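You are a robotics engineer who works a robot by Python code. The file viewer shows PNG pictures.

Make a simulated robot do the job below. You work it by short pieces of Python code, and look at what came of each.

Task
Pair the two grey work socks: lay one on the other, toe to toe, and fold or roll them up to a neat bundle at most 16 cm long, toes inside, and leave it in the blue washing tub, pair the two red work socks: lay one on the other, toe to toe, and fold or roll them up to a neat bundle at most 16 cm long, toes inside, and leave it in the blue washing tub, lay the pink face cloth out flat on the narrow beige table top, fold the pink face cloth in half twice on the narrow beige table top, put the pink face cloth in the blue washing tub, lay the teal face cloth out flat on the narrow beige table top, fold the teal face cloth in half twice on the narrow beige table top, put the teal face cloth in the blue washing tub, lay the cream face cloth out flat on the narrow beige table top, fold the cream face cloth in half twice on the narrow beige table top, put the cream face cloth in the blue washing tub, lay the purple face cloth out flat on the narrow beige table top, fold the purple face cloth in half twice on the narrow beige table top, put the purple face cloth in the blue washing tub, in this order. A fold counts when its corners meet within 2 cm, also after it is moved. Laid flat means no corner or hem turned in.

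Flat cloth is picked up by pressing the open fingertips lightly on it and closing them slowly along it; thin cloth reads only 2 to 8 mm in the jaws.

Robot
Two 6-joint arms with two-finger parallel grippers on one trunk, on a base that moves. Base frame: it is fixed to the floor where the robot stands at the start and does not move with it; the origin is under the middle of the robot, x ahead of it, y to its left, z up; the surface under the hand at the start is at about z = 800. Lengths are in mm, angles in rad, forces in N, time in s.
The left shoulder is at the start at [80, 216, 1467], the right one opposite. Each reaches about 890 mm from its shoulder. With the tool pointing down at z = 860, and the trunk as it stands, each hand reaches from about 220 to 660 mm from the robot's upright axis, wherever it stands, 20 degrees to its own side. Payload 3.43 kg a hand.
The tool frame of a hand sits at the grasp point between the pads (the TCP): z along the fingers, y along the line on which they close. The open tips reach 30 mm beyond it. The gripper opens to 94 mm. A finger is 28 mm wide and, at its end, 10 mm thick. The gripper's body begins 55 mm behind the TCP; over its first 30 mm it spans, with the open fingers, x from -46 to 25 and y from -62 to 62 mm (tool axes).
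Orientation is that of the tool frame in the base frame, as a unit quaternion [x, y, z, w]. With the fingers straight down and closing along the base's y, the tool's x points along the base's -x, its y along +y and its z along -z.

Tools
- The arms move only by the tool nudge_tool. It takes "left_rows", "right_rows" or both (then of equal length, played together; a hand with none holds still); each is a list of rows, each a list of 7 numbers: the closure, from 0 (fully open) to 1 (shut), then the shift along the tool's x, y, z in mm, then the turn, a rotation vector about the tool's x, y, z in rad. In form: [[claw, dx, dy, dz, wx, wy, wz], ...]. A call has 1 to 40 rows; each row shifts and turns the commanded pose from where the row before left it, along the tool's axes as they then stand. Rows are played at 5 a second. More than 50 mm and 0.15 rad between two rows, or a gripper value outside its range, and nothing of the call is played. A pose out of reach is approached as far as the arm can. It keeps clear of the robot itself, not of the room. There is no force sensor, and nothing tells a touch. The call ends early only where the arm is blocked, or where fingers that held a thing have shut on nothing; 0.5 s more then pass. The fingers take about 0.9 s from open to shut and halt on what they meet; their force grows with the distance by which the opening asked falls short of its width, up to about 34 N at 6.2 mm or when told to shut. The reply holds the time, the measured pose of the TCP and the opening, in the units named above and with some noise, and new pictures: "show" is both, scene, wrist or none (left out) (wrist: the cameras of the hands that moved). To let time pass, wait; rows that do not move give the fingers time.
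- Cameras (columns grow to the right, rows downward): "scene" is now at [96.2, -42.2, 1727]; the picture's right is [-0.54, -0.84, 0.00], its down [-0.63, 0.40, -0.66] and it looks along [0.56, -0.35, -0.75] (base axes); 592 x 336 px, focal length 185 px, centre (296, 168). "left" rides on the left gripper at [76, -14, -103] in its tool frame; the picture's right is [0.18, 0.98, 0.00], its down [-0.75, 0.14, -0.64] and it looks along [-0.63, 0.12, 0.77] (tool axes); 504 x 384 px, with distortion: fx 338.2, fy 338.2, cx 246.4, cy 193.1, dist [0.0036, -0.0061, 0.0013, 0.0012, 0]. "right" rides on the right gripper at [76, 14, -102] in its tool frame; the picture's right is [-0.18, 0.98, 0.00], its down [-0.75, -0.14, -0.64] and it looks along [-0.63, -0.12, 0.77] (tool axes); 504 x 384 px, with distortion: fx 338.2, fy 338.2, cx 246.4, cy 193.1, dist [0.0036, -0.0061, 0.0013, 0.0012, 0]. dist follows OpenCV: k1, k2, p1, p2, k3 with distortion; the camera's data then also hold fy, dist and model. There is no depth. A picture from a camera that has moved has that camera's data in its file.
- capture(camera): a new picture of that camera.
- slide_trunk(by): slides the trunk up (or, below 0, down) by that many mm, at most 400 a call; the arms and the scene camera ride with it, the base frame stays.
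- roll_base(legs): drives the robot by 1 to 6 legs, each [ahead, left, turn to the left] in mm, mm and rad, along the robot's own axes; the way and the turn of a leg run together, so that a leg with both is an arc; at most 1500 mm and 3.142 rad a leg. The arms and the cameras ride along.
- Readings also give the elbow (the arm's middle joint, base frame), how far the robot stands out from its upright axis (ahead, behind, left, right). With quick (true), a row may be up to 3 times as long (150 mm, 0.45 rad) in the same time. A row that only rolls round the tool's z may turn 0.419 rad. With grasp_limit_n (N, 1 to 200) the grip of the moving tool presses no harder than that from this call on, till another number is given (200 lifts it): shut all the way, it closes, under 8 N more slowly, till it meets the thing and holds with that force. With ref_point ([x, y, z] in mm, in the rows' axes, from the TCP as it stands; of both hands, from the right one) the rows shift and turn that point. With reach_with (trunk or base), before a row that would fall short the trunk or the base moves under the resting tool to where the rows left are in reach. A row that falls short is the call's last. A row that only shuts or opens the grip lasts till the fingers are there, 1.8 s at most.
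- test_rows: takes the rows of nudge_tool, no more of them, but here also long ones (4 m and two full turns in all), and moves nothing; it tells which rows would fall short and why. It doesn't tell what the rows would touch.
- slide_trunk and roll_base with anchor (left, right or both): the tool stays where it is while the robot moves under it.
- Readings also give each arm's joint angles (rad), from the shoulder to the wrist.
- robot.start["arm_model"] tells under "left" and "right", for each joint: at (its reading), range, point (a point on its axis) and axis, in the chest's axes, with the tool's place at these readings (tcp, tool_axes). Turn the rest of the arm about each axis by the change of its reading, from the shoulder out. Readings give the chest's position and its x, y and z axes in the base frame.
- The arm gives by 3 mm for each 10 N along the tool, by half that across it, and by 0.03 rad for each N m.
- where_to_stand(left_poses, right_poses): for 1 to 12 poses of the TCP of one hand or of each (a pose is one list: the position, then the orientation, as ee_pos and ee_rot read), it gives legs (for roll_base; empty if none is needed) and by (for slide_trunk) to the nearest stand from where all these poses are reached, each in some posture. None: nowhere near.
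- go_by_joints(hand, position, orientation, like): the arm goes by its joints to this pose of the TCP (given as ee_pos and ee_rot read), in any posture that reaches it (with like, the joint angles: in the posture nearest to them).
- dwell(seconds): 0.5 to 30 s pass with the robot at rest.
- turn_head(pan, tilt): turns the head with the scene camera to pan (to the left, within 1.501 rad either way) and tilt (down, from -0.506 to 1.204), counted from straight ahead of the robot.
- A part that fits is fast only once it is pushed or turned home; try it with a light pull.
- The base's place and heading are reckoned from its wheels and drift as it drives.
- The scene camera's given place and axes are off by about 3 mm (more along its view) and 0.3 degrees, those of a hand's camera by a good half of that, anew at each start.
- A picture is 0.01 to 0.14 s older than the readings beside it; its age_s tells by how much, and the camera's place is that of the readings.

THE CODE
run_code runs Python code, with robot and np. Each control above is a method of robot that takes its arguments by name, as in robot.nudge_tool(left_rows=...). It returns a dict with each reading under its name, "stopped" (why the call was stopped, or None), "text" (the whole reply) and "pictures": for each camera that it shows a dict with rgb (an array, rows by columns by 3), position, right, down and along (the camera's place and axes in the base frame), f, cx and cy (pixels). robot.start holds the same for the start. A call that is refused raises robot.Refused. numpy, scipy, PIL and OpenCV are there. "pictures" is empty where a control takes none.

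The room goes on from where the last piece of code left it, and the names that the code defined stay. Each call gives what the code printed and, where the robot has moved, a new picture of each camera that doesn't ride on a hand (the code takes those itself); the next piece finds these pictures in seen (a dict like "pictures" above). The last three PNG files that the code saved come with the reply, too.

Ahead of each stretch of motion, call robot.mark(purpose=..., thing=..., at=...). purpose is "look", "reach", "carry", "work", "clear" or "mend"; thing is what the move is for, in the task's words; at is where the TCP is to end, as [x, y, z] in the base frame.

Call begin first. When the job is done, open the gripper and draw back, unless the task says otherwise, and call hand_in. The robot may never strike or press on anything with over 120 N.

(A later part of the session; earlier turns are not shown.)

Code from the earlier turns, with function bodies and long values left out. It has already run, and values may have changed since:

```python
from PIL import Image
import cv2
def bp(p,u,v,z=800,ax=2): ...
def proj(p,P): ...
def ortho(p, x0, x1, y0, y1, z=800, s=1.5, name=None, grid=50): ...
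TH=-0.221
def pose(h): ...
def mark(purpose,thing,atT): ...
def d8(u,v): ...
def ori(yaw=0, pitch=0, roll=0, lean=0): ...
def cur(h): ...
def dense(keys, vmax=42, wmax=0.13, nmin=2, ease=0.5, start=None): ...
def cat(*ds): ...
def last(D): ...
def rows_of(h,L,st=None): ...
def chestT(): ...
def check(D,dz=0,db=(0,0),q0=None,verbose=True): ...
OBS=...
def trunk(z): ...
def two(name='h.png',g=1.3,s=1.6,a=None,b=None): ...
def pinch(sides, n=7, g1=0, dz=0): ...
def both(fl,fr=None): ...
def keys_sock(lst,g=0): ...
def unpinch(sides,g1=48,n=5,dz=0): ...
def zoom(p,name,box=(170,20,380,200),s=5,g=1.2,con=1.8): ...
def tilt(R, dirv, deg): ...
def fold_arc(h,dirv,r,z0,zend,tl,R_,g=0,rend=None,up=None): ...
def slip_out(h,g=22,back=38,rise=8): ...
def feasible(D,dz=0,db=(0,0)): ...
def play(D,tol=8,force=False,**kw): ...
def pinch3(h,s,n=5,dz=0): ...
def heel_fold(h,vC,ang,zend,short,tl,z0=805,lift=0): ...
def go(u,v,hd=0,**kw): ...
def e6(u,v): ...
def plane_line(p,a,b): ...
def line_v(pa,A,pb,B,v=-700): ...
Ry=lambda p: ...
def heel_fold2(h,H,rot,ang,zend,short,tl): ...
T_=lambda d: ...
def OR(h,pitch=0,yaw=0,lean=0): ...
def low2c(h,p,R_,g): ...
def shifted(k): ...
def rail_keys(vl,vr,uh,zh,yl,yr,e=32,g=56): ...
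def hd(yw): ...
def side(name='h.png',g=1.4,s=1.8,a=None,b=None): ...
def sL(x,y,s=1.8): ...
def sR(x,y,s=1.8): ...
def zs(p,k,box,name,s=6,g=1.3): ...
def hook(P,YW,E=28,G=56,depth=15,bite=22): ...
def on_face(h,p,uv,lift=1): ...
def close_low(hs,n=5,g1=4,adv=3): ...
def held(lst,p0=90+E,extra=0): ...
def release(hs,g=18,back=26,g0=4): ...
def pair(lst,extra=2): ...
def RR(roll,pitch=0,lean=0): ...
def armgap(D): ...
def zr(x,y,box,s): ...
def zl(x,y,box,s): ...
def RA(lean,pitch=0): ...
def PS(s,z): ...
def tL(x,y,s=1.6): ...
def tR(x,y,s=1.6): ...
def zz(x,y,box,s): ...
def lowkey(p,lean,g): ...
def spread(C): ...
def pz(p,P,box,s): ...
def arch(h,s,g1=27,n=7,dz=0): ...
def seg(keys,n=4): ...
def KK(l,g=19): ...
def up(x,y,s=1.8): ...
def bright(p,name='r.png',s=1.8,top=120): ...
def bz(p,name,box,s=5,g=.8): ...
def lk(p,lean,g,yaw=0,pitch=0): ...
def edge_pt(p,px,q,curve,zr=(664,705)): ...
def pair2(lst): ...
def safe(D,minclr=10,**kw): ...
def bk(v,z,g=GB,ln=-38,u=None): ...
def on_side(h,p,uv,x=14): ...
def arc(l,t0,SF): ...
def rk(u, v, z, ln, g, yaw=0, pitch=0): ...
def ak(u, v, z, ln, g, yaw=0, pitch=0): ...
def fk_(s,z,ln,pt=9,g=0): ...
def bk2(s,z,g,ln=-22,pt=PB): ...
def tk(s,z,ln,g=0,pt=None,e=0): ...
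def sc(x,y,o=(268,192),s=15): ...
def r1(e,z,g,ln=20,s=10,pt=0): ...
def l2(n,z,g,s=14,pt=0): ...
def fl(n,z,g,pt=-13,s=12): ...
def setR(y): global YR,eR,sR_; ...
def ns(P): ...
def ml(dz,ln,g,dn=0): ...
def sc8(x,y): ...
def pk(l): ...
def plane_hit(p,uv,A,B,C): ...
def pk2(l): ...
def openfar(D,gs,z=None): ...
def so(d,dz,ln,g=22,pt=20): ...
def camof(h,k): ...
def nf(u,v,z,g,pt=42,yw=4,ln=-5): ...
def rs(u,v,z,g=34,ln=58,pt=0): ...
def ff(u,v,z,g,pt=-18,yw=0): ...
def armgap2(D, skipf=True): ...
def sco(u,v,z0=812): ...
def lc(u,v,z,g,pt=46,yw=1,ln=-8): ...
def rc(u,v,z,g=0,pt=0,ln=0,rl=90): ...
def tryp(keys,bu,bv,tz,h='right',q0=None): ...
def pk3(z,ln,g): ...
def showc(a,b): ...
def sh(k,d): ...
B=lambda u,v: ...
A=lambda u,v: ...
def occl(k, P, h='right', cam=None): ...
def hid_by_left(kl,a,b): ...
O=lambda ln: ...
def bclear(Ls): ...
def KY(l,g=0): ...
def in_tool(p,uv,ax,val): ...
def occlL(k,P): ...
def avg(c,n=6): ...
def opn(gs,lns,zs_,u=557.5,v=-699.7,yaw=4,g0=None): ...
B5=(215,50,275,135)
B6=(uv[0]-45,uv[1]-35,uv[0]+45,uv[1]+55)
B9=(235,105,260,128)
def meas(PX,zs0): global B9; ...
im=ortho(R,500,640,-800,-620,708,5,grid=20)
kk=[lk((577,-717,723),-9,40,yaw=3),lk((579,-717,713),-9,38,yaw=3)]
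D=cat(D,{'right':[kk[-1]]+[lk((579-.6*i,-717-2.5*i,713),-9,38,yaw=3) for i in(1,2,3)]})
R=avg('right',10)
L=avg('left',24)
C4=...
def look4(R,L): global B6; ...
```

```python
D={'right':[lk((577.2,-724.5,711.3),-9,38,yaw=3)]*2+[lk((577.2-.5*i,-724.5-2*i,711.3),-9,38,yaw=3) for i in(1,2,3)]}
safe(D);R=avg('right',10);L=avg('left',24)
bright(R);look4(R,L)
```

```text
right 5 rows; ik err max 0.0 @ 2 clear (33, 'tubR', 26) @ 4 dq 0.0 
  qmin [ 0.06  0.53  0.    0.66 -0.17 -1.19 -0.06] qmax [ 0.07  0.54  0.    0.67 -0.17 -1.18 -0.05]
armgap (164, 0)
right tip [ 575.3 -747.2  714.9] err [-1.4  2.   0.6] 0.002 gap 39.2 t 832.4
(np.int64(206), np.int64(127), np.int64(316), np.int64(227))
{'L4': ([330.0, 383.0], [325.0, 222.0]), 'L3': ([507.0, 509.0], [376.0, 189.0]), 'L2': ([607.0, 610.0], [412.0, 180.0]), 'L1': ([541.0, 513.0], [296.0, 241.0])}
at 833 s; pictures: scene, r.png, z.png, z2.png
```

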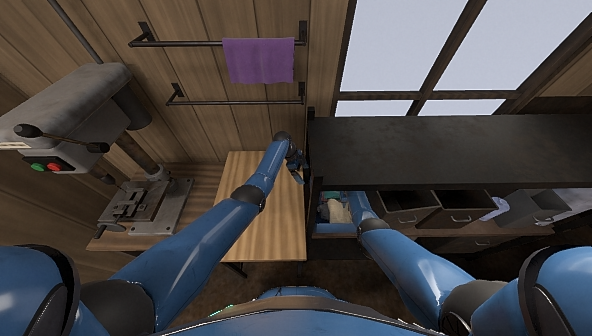

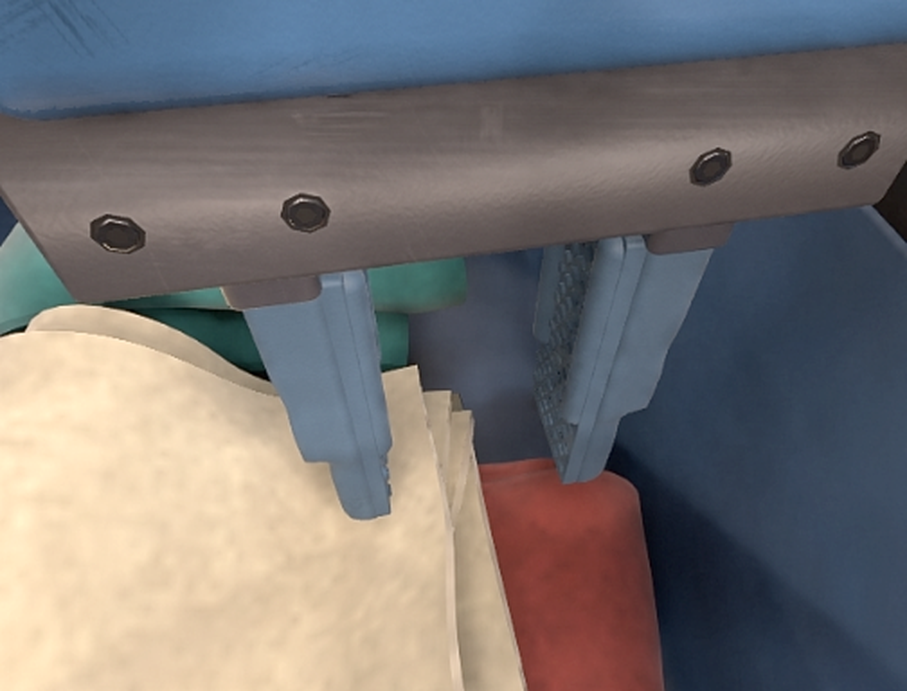

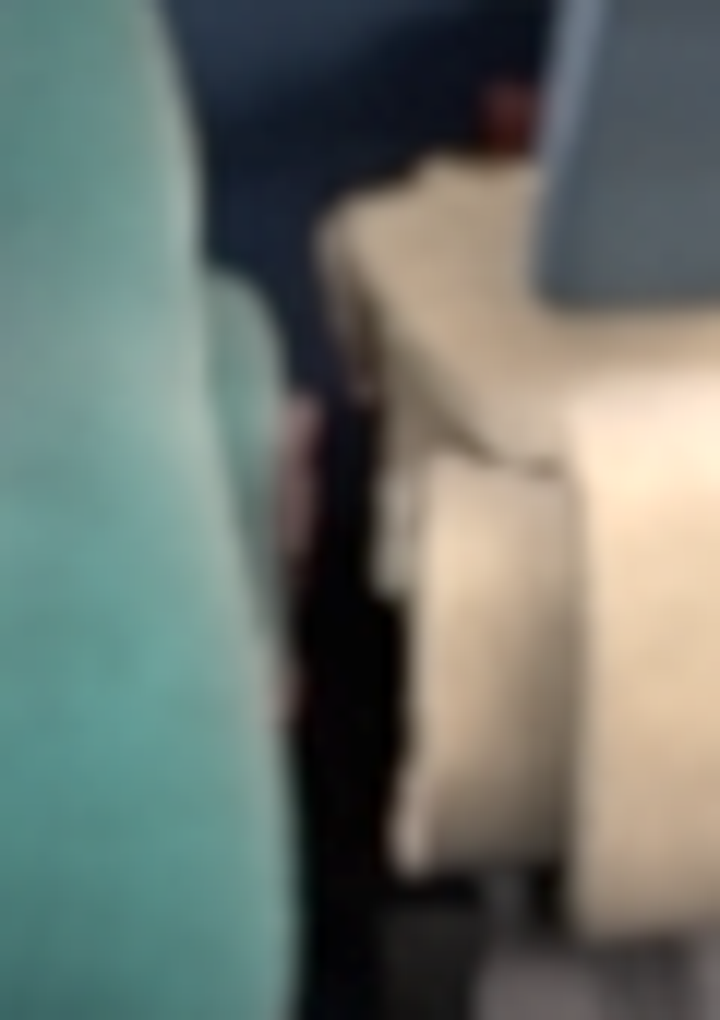

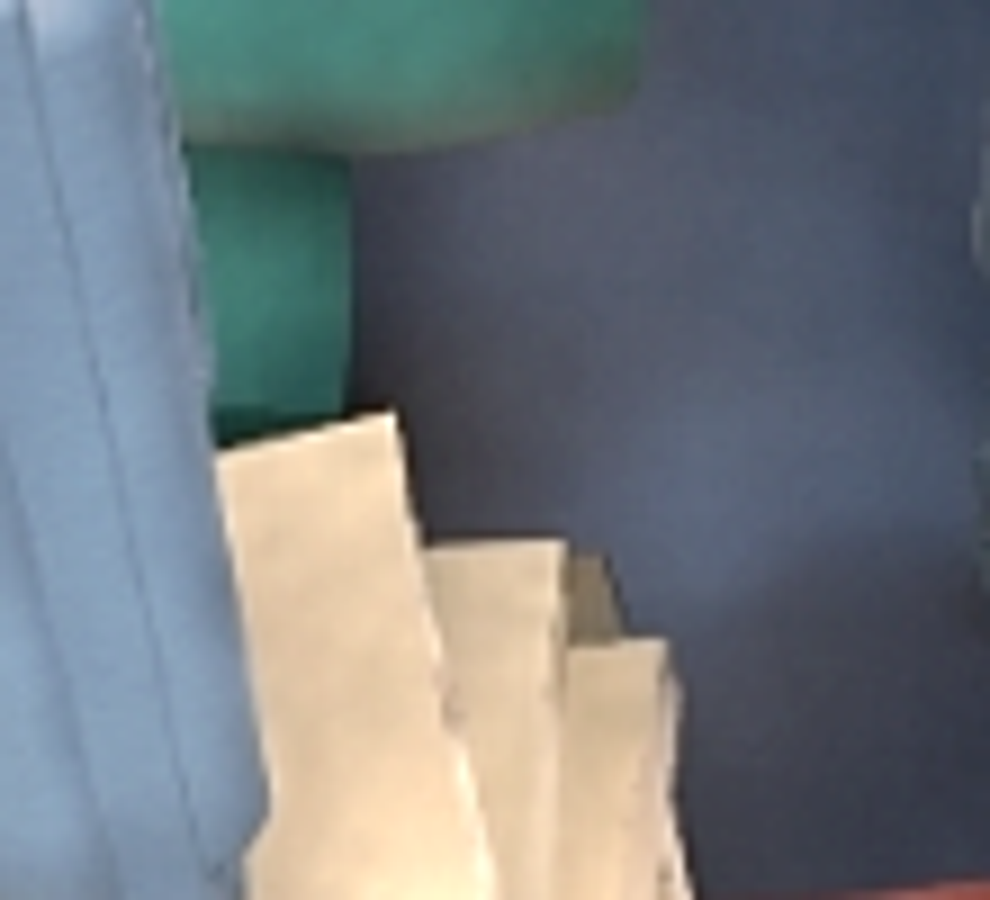

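```python
D={'right':[lk((575.7-.4*i,-730.5-2.33*i,711.3),-9,38,yaw=3) for i in(1,2,3)]}
safe(D);R=avg('right',10);L=avg('left',24)
bright(R);look4(R,L)
```

```text
right 3 rows; ik err max 0.0 @ 2 clear (29, 'tubR', 26) @ 2 dq 0.0 
  qmin [ 0.07  0.53  0.    0.67 -0.17 -1.19 -0.07] qmax [ 0.08  0.53  0.    0.68 -0.17 -1.19 -0.06]
armgap (173, 0)
right tip [ 574.6 -754.5  715. ] err [-0.9  1.7  0.7] 0.004 gap 39.2 t 833.5
(np.int64(221), np.int64(128), np.int64(331), np.int64(228))
{'L4': ([333.0, 385.0], [325.0, 222.0]), 'L3': ([511.0, 512.0], [376.0, 189.0]), 'L2': ([612.0, 614.0], [412.0, 180.0]), 'L1': ([555.0, 516.0], [296.0, 241.0])}
at 834 s; pictures: scene, r.png, z.png, z2.png
```

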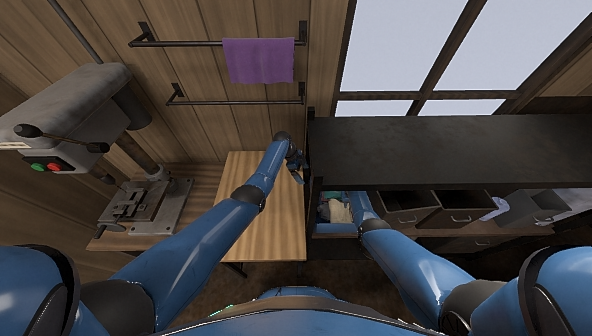

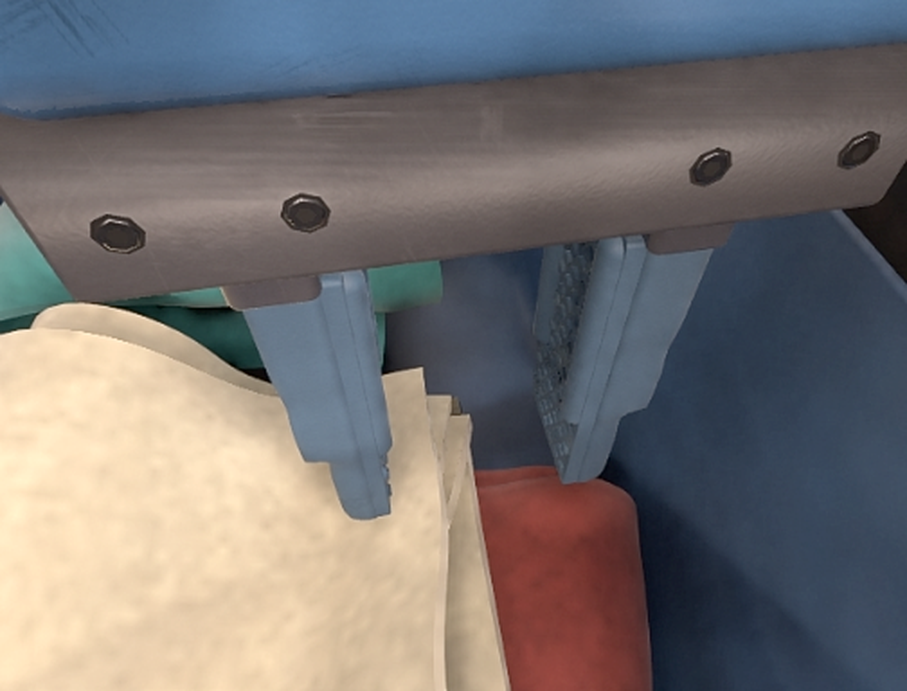

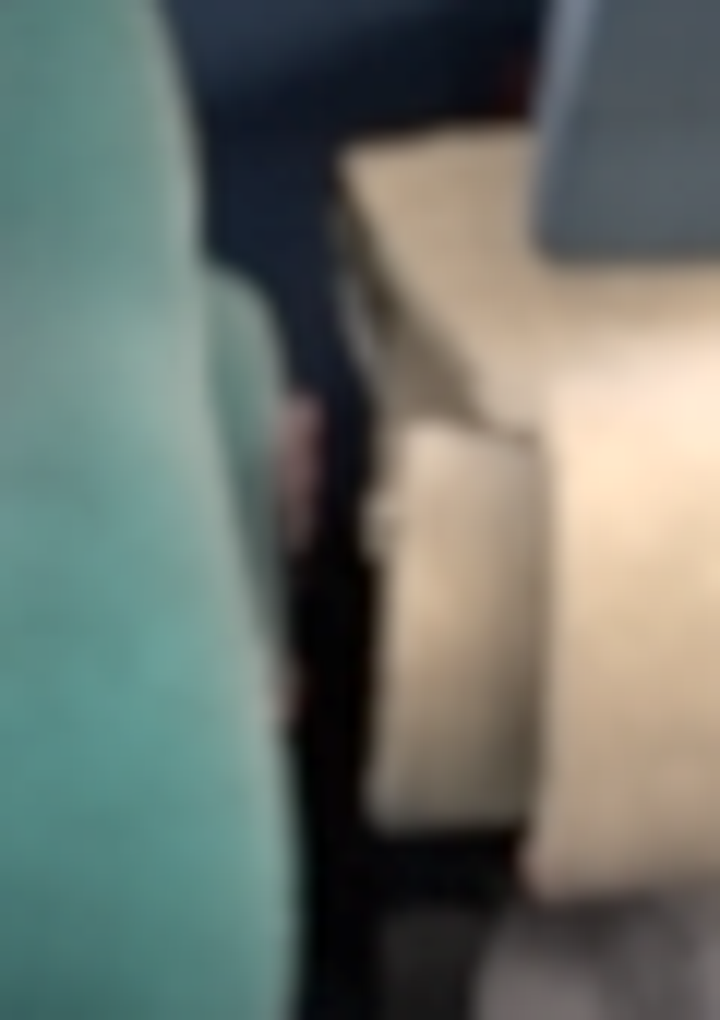

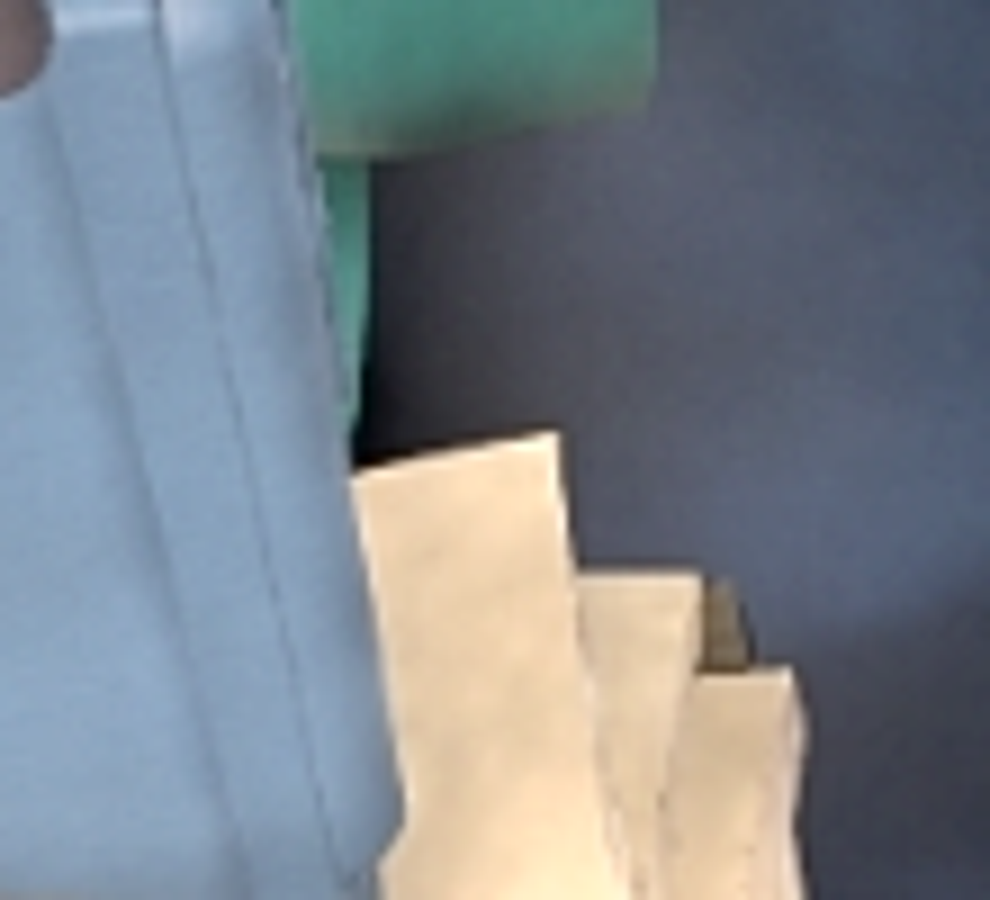

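```python
L=avg('left',40)
def meas(PX,zs0,B9=(230,108,260,136),s=32):
    a=L['rgb'][B9[1]:B9[3],B9[0]:B9[2]][::-1,::-1].astype(float);a=(255*np.clip(a/np.percentile(a,99.5),0,1)**.8).astype(np.uint8);im=np.array(Image.fromarray(a).resize((a.shape[1]*s,a.shape[0]*s),Image.LANCZOS))
    for (nm,q),c in zip(PX.items(),((255,0,0),(0,255,0),(0,120,255),(255,255,0))):
        for z in zs0:
            X=bp(R,*zz(*q,B6,9),z);w=pz(L,X,B9,s).astype(int);cv2.circle(im,(int(w[0]),int(w[1])),4,c,-1);cv2.putText(im,str(z)[1:],(int(w[0])+5,int(w[1])),0,.4,c,1)
        print(nm,[bp(R,*zz(*q,B6,9),z).round(1).tolist() for z in zs0])
    Image.fromarray(im).save('z.png')
meas({'L4':(558,431),'L3':(702,572),'L2':(793,665),'L1':(728,580)},(692,696,700,704,708,712))
print([bp(R,*up(x,y),688).round().tolist() for x,y in((637,520),(648,680))])
print([o for o in OBS if 'tub' in o[0]])
bright(L,'l.png')
a=R['rgb'][::-1,::-1].astype(float);Image.fromarray((255*np.clip(a/110,0,1)**.7).astype(np.uint8)).resize((1008,768),Image.BICUBIC).save('r.png')
```

```text
L4 [[618.8, -751.6, 692.0], [615.6, -750.9, 696.0], [612.4, -750.2, 700.0], [609.1, -749.4, 704.0], [605.9, -748.7, 708.0], [602.7, -748.0, 712.0]]
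L3 [[607.4, -759.7, 692.0], [604.5, -758.7, 696.0], [601.6, -757.8, 700.0], [598.7, -756.9, 704.0], [595.8, -755.9, 708.0], [592.9, -755.0, 712.0]]
L2 [[600.3, -764.5, 692.0], [597.6, -763.4, 696.0], [594.8, -762.4, 700.0], [592.1, -761.3, 704.0], [589.4, -760.2, 708.0], [586.7, -759.2, 712.0]]
L1 [[606.8, -761.2, 692.0], [603.9, -760.3, 696.0], [601.0, -759.3, 700.0], [598.1, -758.3, 704.0], [595.2, -757.3, 708.0], [592.3, -756.4, 712.0]]
[[565.0, -810.0, 688.0], [524.0, -799.0, 688.0]]
[('tubF', (452, -826, 650), (458, -562, 782)), ('tubB', (762, -826, 650), (768, -562, 782)), ('tubL', (452, -568, 650), (768, -562, 782)), ('tubR', (452, -828, 650), (768, -822, 782)), ('tubfloor', (428, -2000, 630), (800, -525, 655))]
at 834 s; pictures: z.png, l.png, r.png
```

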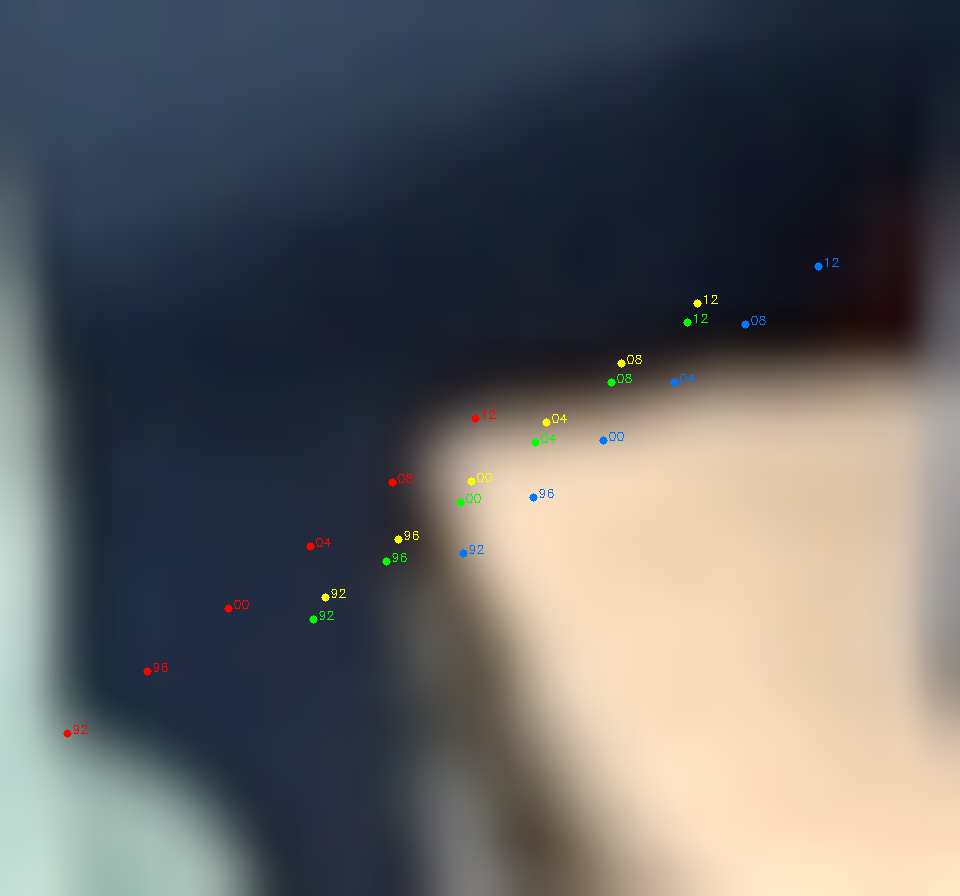

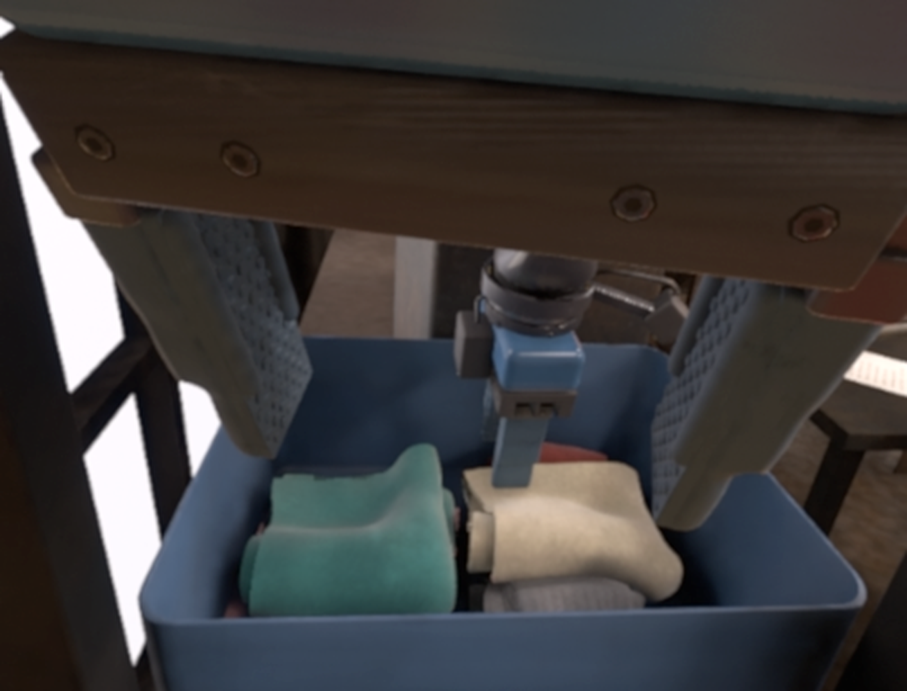

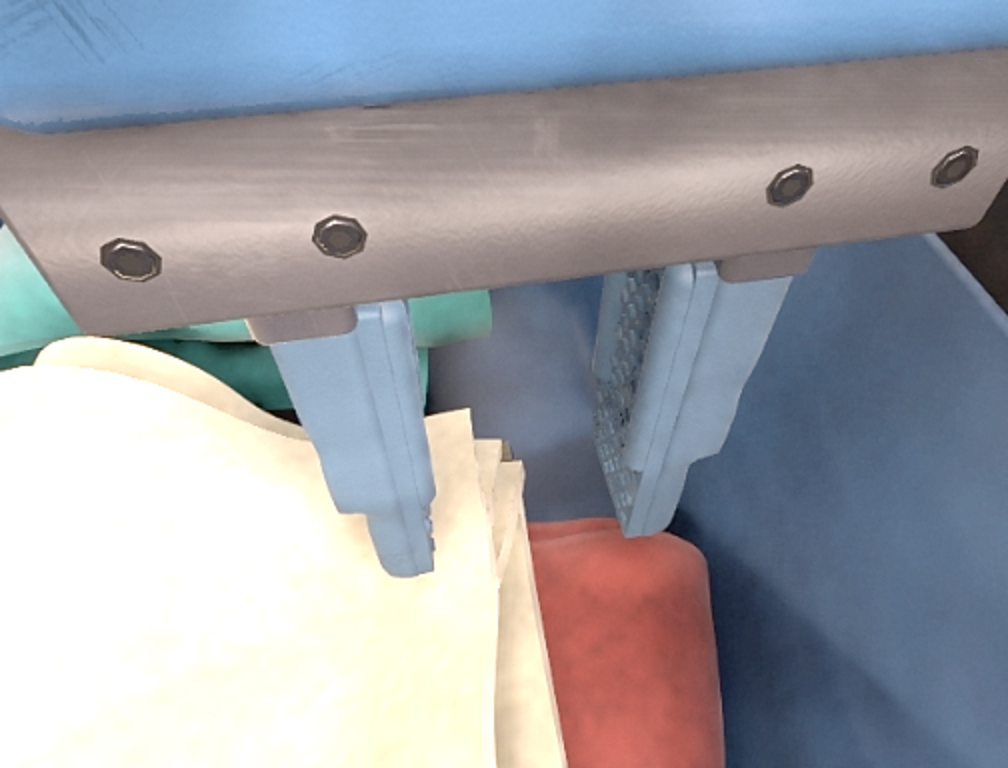

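```python
D={'right':[lk((574.5-.5*i,-737.5-2*i,711.3),-9,38,yaw=3) for i in(1,2,3)]}
safe(D);R=avg('right',10);L=avg('left',24)
bright(R);look4(R,L)
```

```text
right 3 rows; ik err max 0.0 @ 0 clear (26, 'tubR', 26) @ 2 dq 0.0 
  qmin [ 0.09  0.52  0.    0.68 -0.17 -1.19 -0.09] qmax [ 0.09  0.52  0.    0.69 -0.17 -1.19 -0.08]
armgap (179, 0)
right tip [ 573.  -760.5  714.7] err [-0.9  1.7  0.4] 0.002 gap 39.2 t 834.9
(np.int64(232), np.int64(130), np.int64(342), np.int64(230))
{'L4': ([324.0, 383.0], [325.0, 222.0]), 'L3': ([502.0, 510.0], [376.0, 190.0]), 'L2': ([604.0, 612.0], [412.0, 181.0]), 'L1': ([555.0, 516.0], [296.0, 241.0])}
at 836 s; pictures: scene, r.png, z.png, z2.png
```

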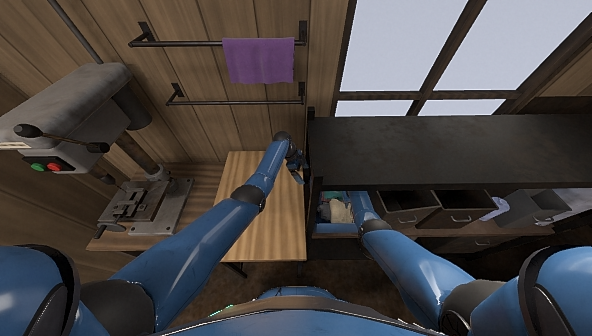

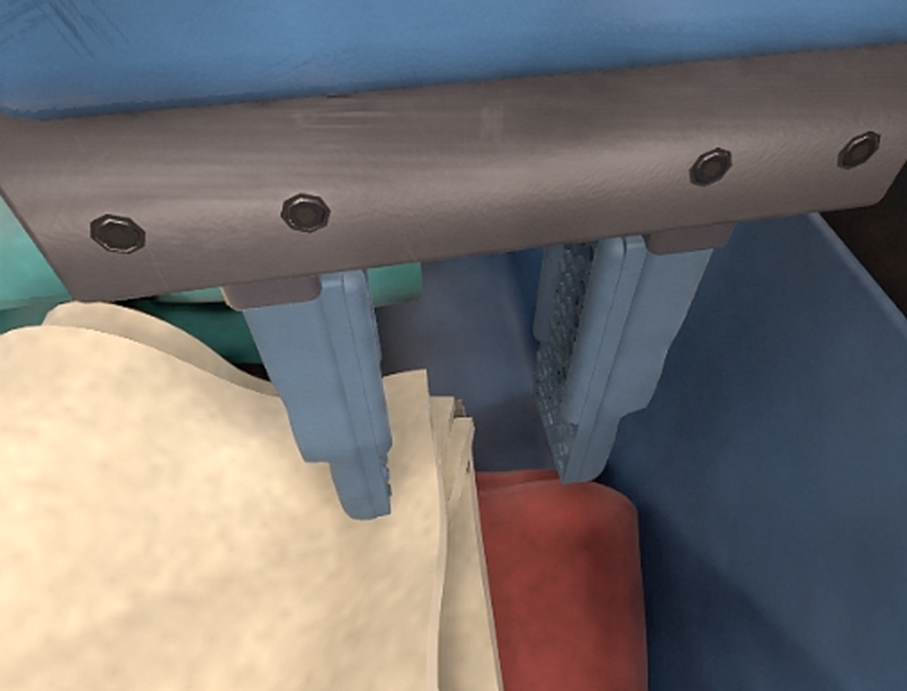

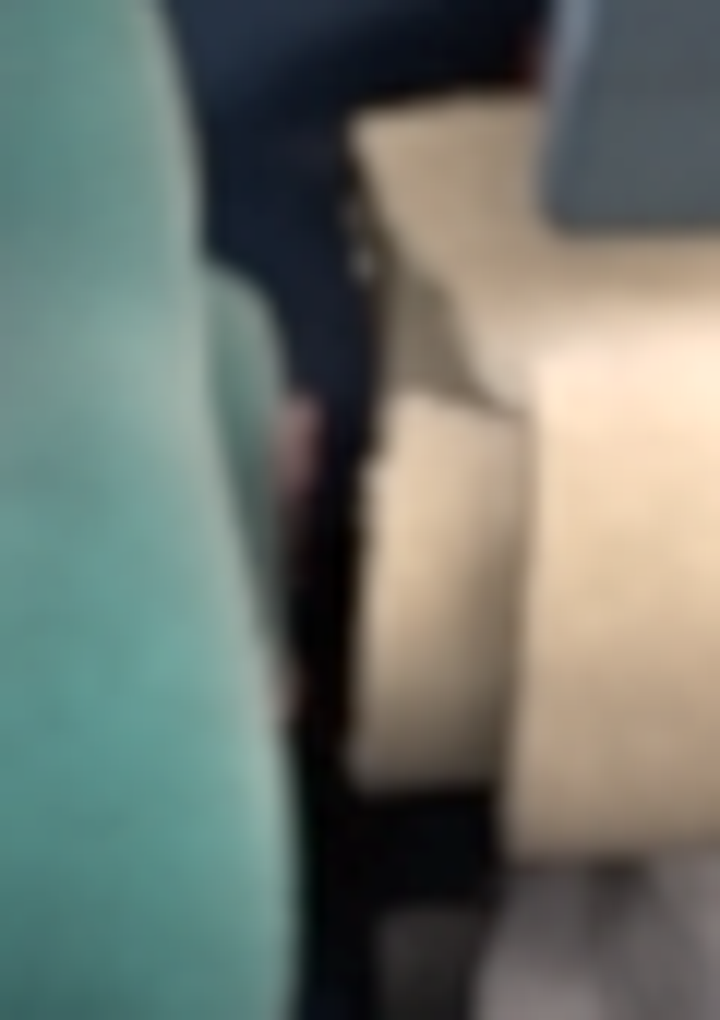

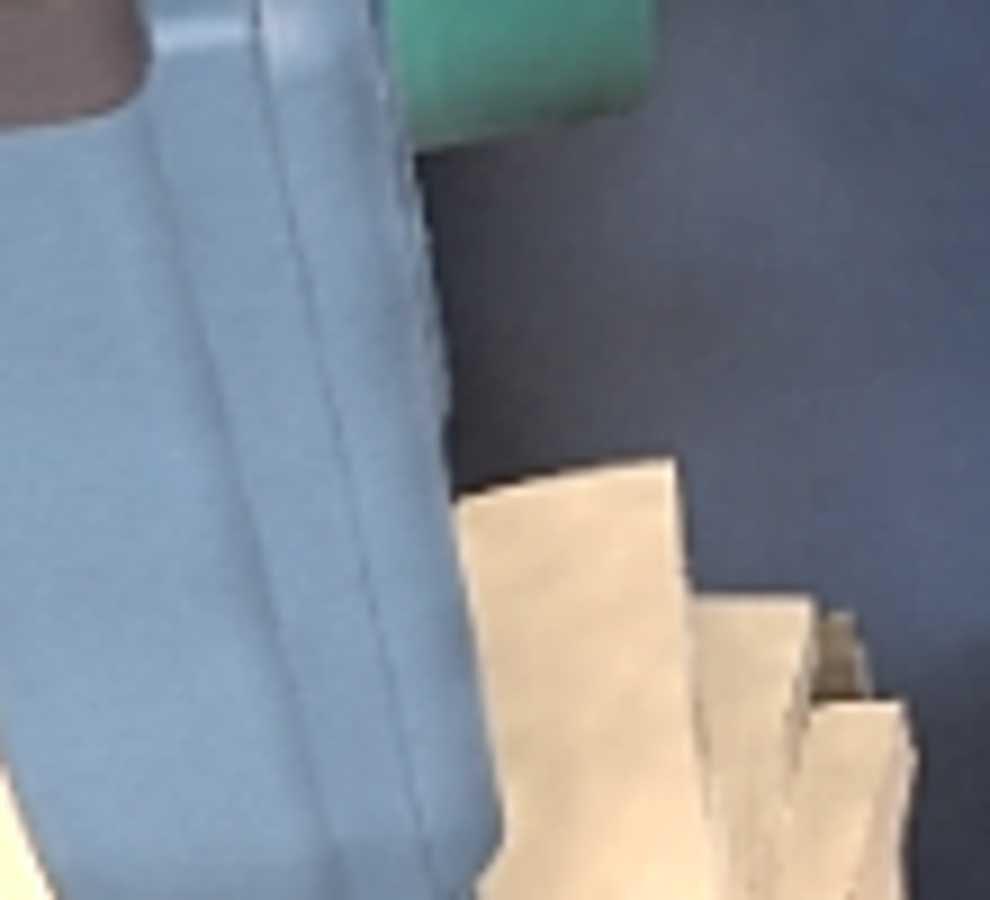

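```python
print('apex guess',[bp(R,*up(90,325),z).round().tolist() for z in(730,740,750)],[bp(L,*zz(535,400,B5,12),z).round().tolist() for z in(730,740,750)])
mark('mend','cream face cloth',(570,-690,790))
kk=[lk((573,-743.5,719),-9,38,yaw=3),(np.array([570,-745,745.]),ori(yaw=0,lean=-6),26),(np.array([568,-690,762.]),ori(yaw=-2,lean=0),4)]
Rc=R;p0,R0=pose('right')
for P in((602,-754,711),(603,-766,696),(591,-767,703)): print(occl(kk[-1],P))
D=dense({'right':kk},vmax=[7,16,22],wmax=.08)
safe(D);R=avg('right',10);L=avg('left',40)
def look4(R,L,c=(600,-760,705)):
    global B6
    bz(L,'z.png',B5,12,g=.8)
    uv=proj(R,c)[0].round().astype(int);B6=(max(uv[0]-55,0),uv[1]-45,max(uv[0]-55,0)+110,uv[1]+55);bz(R,'z2.png',B6,9,g=.9);print(B6)
bright(R);look4(R,L)
```

```text
apex guess [[599.0, -675.0, 730.0], [590.0, -680.0, 740.0], [581.0, -685.0, 750.0]] [[592.0, -684.0, 730.0], [594.0, -672.0, 740.0], [597.0, -661.0, 750.0]]
('ok', array([163.19111464, 157.83066735]))
('ok', array([151.59668799, 149.96944013]))
('ok', array([140.65033742, 140.97568351]))
right 7 rows; ik err max 0.0 @ 2 clear (29, 'tubR', 26) @ 0 dq 0.1 
  qmin [ 0.02  0.41  0.    0.71 -0.17 -1.45 -0.09] qmax [ 0.09  0.51  0.    1.04 -0.   -1.2   0.01]
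armgap (135, 6)
right tip [ 566.9 -688.1  762.5] err [-1.1  1.9  0.5] 0.002 gap 5.0 t 838.7
(np.int64(99), np.int64(109), np.int64(209), np.int64(209))
at 839 s; pictures: scene, r.png, z.png, z2.png
```

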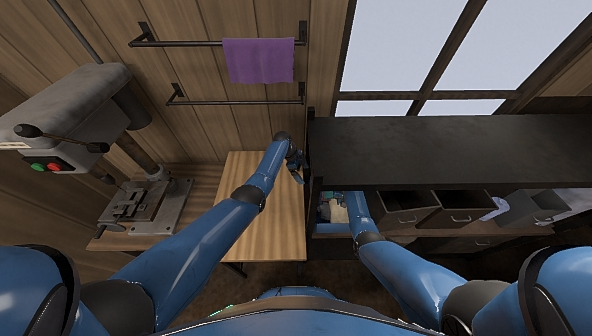

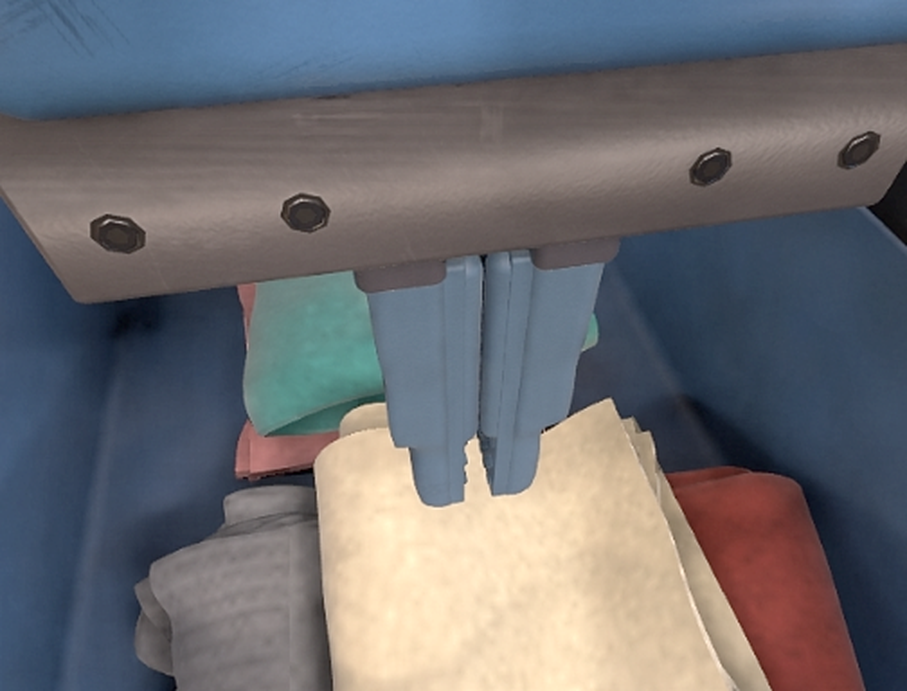

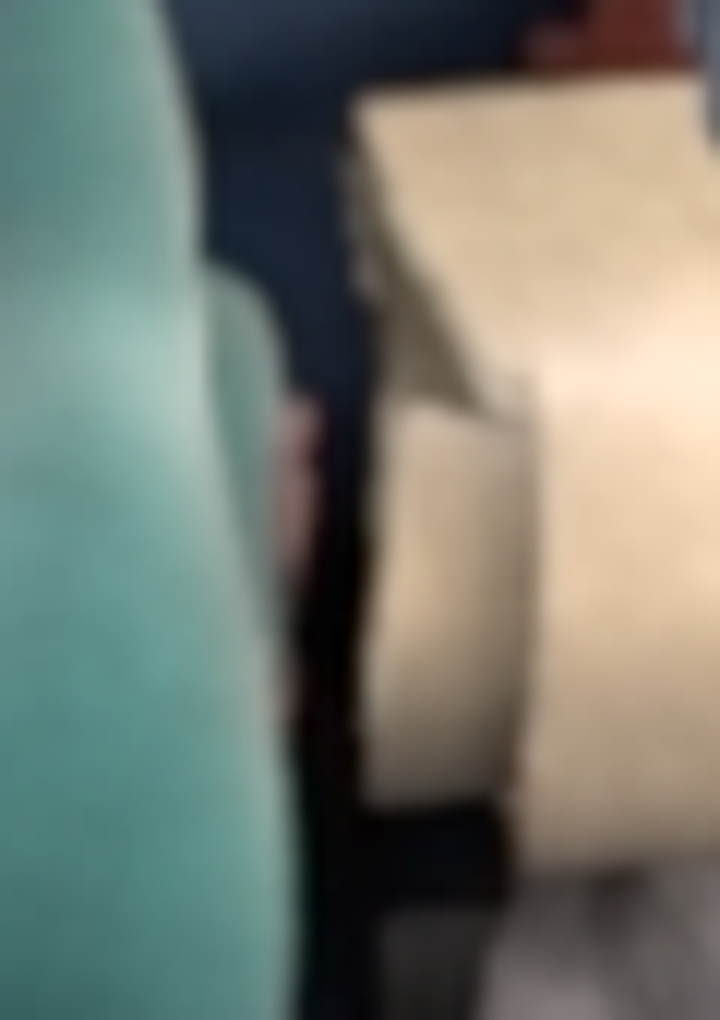

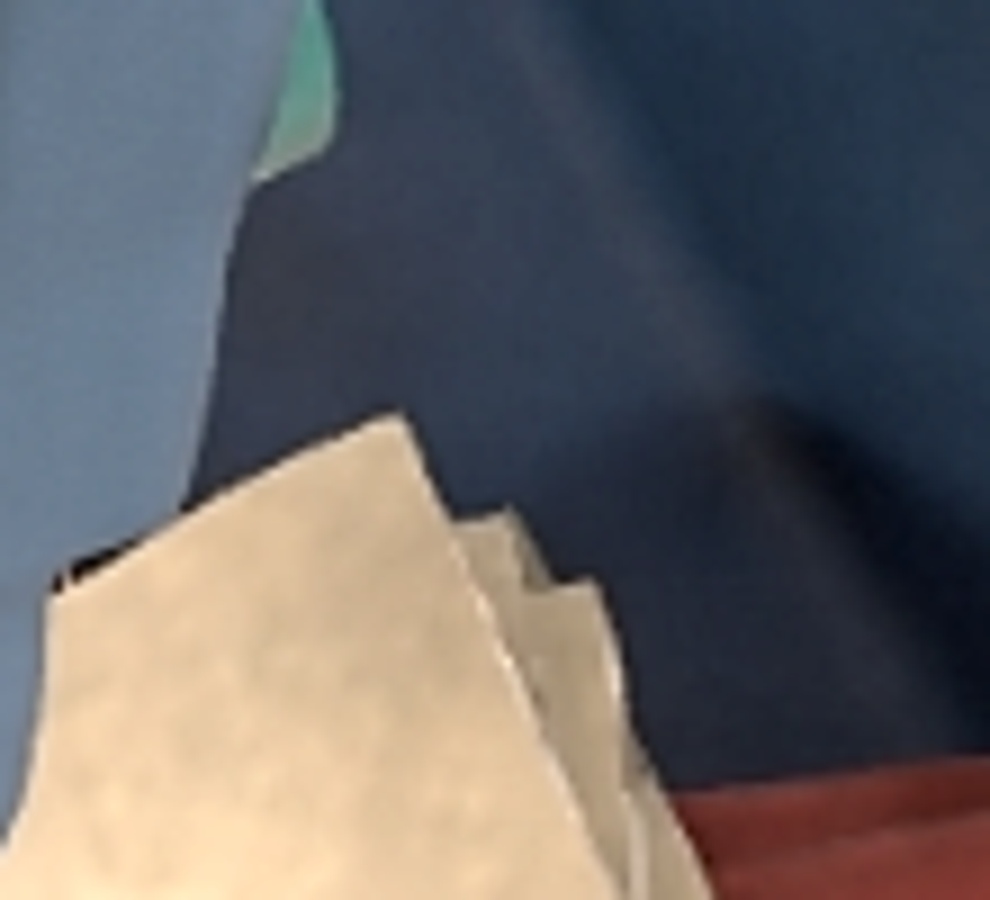

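```python
meas({'L4':(402,412),'L3':(508,511),'L2':(595,579),'L1':(514,504)},(692,696,700,704,708,712,716),B9=(230,110,260,138))
im=ortho(R,500,640,-830,-590,712,4,grid=20);Image.fromarray((255*(im/255.)**.6).astype(np.uint8)).save('o.png')
bright(L,'l.png');Rc4=R;Lc4=L
```

```text
L4 [[616.2, -761.8, 692.0], [613.8, -760.0, 696.0], [611.3, -758.2, 700.0], [608.9, -756.4, 704.0], [606.4, -754.6, 708.0], [603.9, -752.8, 712.0], [601.5, -751.1, 716.0]]
L3 [[605.4, -766.4, 692.0], [603.2, -764.5, 696.0], [600.9, -762.7, 700.0], [598.7, -760.8, 704.0], [596.5, -758.9, 708.0], [594.2, -757.0, 712.0], [592.0, -755.2, 716.0]]
L2 [[598.1, -770.6, 692.0], [596.0, -768.6, 696.0], [593.9, -766.6, 700.0], [591.8, -764.7, 704.0], [589.7, -762.7, 708.0], [587.6, -760.8, 712.0], [585.5, -758.8, 716.0]]
L1 [[605.9, -767.1, 692.0], [603.7, -765.2, 696.0], [601.4, -763.4, 700.0], [599.2, -761.5, 704.0], [596.9, -759.6, 708.0], [594.7, -757.7, 712.0], [592.4, -755.8, 716.0]]
at 839 s; pictures: z.png, o.png, l.png
```

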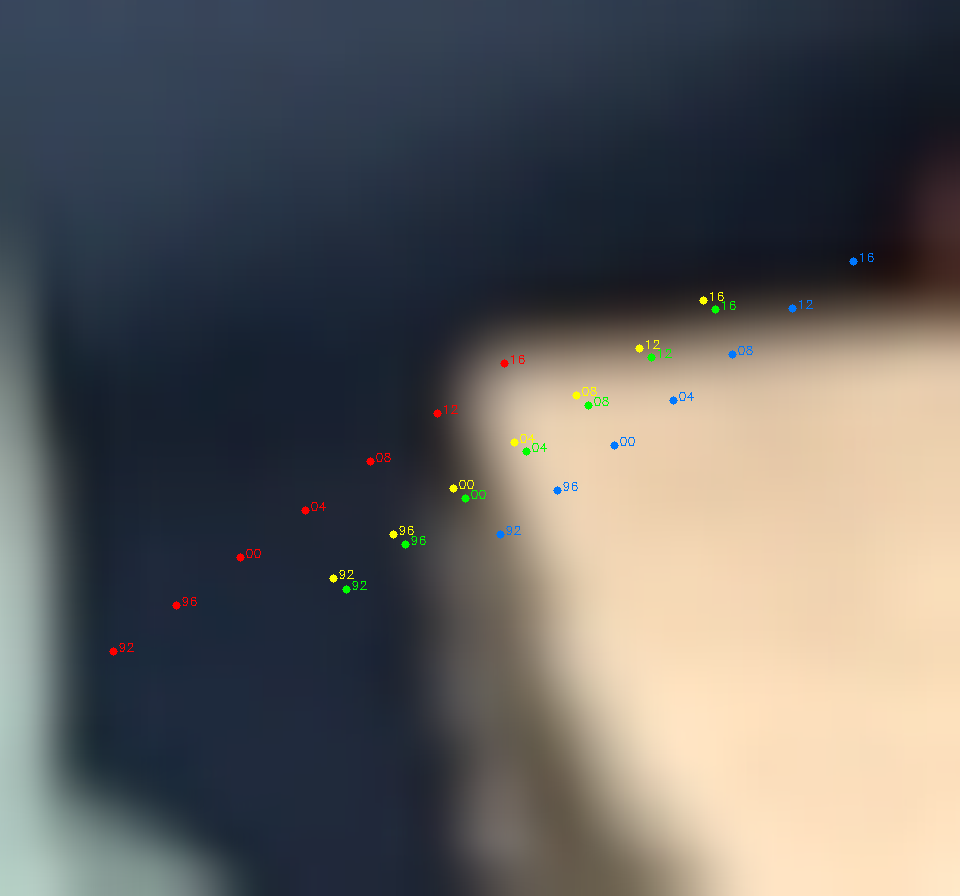

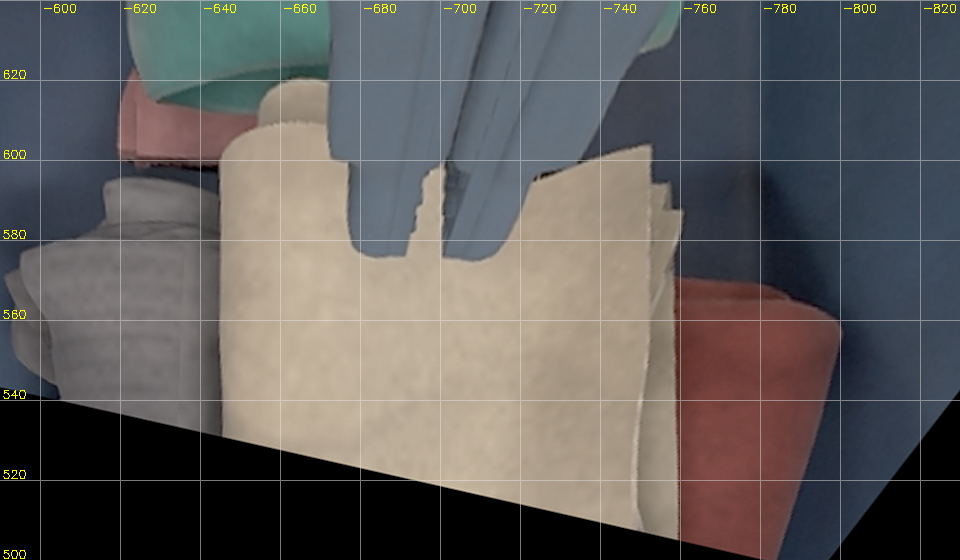

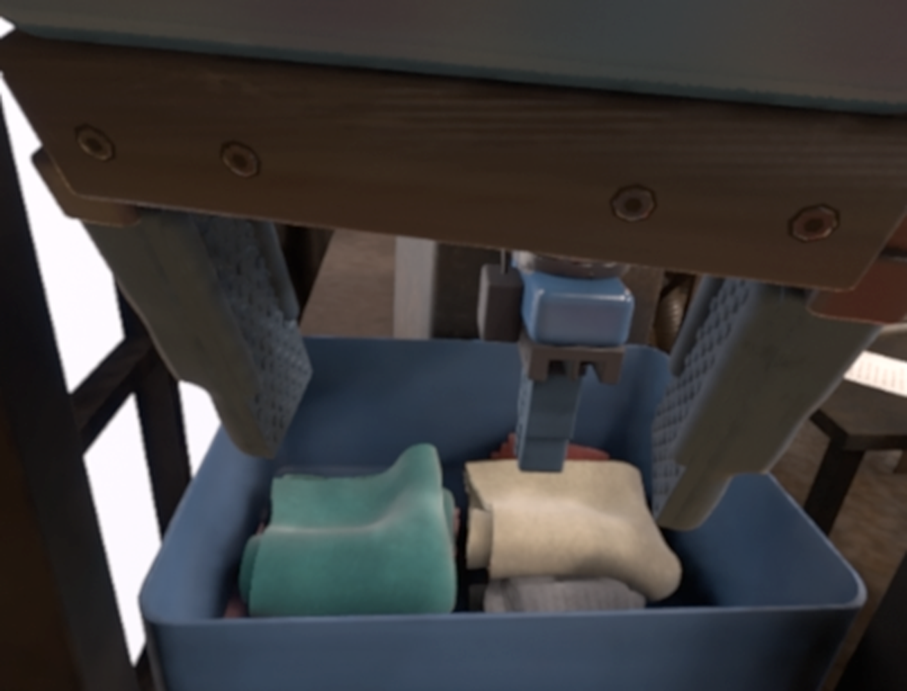

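```python
mark('mend','cream face cloth',(570,-692,756))
Rz=ori(yaw=-2)
kk=[(np.array([570,-680,748.]),Rz,4),(np.array([571,-679,736.]),Rz,4),(np.array([571,-684,730.]),Rz,4),(np.array([570,-690,726.]),Rz,4)]
D=dense({'right':kk},vmax=[10,6,3,3],wmax=.08)
safe(D);R=avg('right',10);L=avg('left',30)
C4={'L4':np.array([602.5,-751.8,714.5]),'L3':np.array([597,-759.4,707]),'L2':np.array([592,-765,703.5]),'L1':np.array([603.7,-765.2,696])}
bright(R);look4(R,L);print({k:(pz(R,X,B6,9).tolist(),pz(L,X,B5,12).tolist()) for k,X in C4.items()})
```

```text
Traceback (most recent call last):
  File "code207", line 5, in safe
    with contextlib.redirect_stdout(f): check(D)
                                        ~~~~~^^^
  File "code9", line 55, in check
    c,A=chestT();c=c+[db[0],db[1],dz];res={}
        ~~~~~~^^
  File "code9", line 53, in chestT
    return toT(ST['chest position']), Rz(TH).T@np.array(ST['chest axes']).T
           ~~~^^^^^^^^^^^^^^^^^^^^^^
  File "code4", line 6, in toT
    def toT(P): return np.array(P,float)@Rz(TH)
                                         ~~^^^^
TypeError: 'numpy.ndarray' object is not callable
at 839 s; pictures: none, as the robot has not moved
```

```python
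def Rz(a): return np.array([[np.cos(a),-np.sin(a),0],[np.sin(a),np.cos(a),0],[0,0,1]])
print(TH);mark('mend','cream face cloth',(570,-690,756))
Rq=ori(yaw=-2)
kk=[(np.array([570,-680,748.]),Rq,4),(np.array([571,-679,736.]),Rq,4),(np.array([571,-684,730.]),Rq,4),(np.array([570,-690,726.]),Rq,4)]
D=dense({'right':kk},vmax=[10,6,3,3],wmax=.08)
safe(D);R=avg('right',10);L=avg('left',30)
C4={'L4':np.array([602.5,-751.8,714.5]),'L3':np.array([597,-759.4,707]),'L2':np.array([592,-765,703.5]),'L1':np.array([603.7,-765.2,696])}
bright(R);look4(R,L);print({k:(pz(R,X,B6,9).tolist(),pz(L,X,B5,12).tolist()) for k,X in C4.items()})
```

```text
-0.221
right 10 rows; ik err max 0.0 @ 4 clear (41, 'topshelf', 12) @ 0 dq 0.04 
  qmin [ 0.    0.42  0.    0.83 -0.   -1.43  0.01] qmax [ 0.02  0.47  0.    1.01 -0.   -1.29  0.03]
armgap (130, 1)
right tip [ 568.9 -688.4  726.3] err [-1.1  1.7  0.3] 0.002 gap 5.0 t 841.3
(np.int64(84), np.int64(140), np.int64(194), np.int64(240))
{'L4': ([385.0, 386.0], [359.0, 106.0]), 'L3': ([505.0, 507.0], [395.0, 119.0]), 'L2': ([605.0, 586.0], [430.0, 115.0]), 'L1': ([502.0, 517.0], [327.0, 164.0])}
at 841 s; pictures: scene, r.png, z.png, z2.png
```

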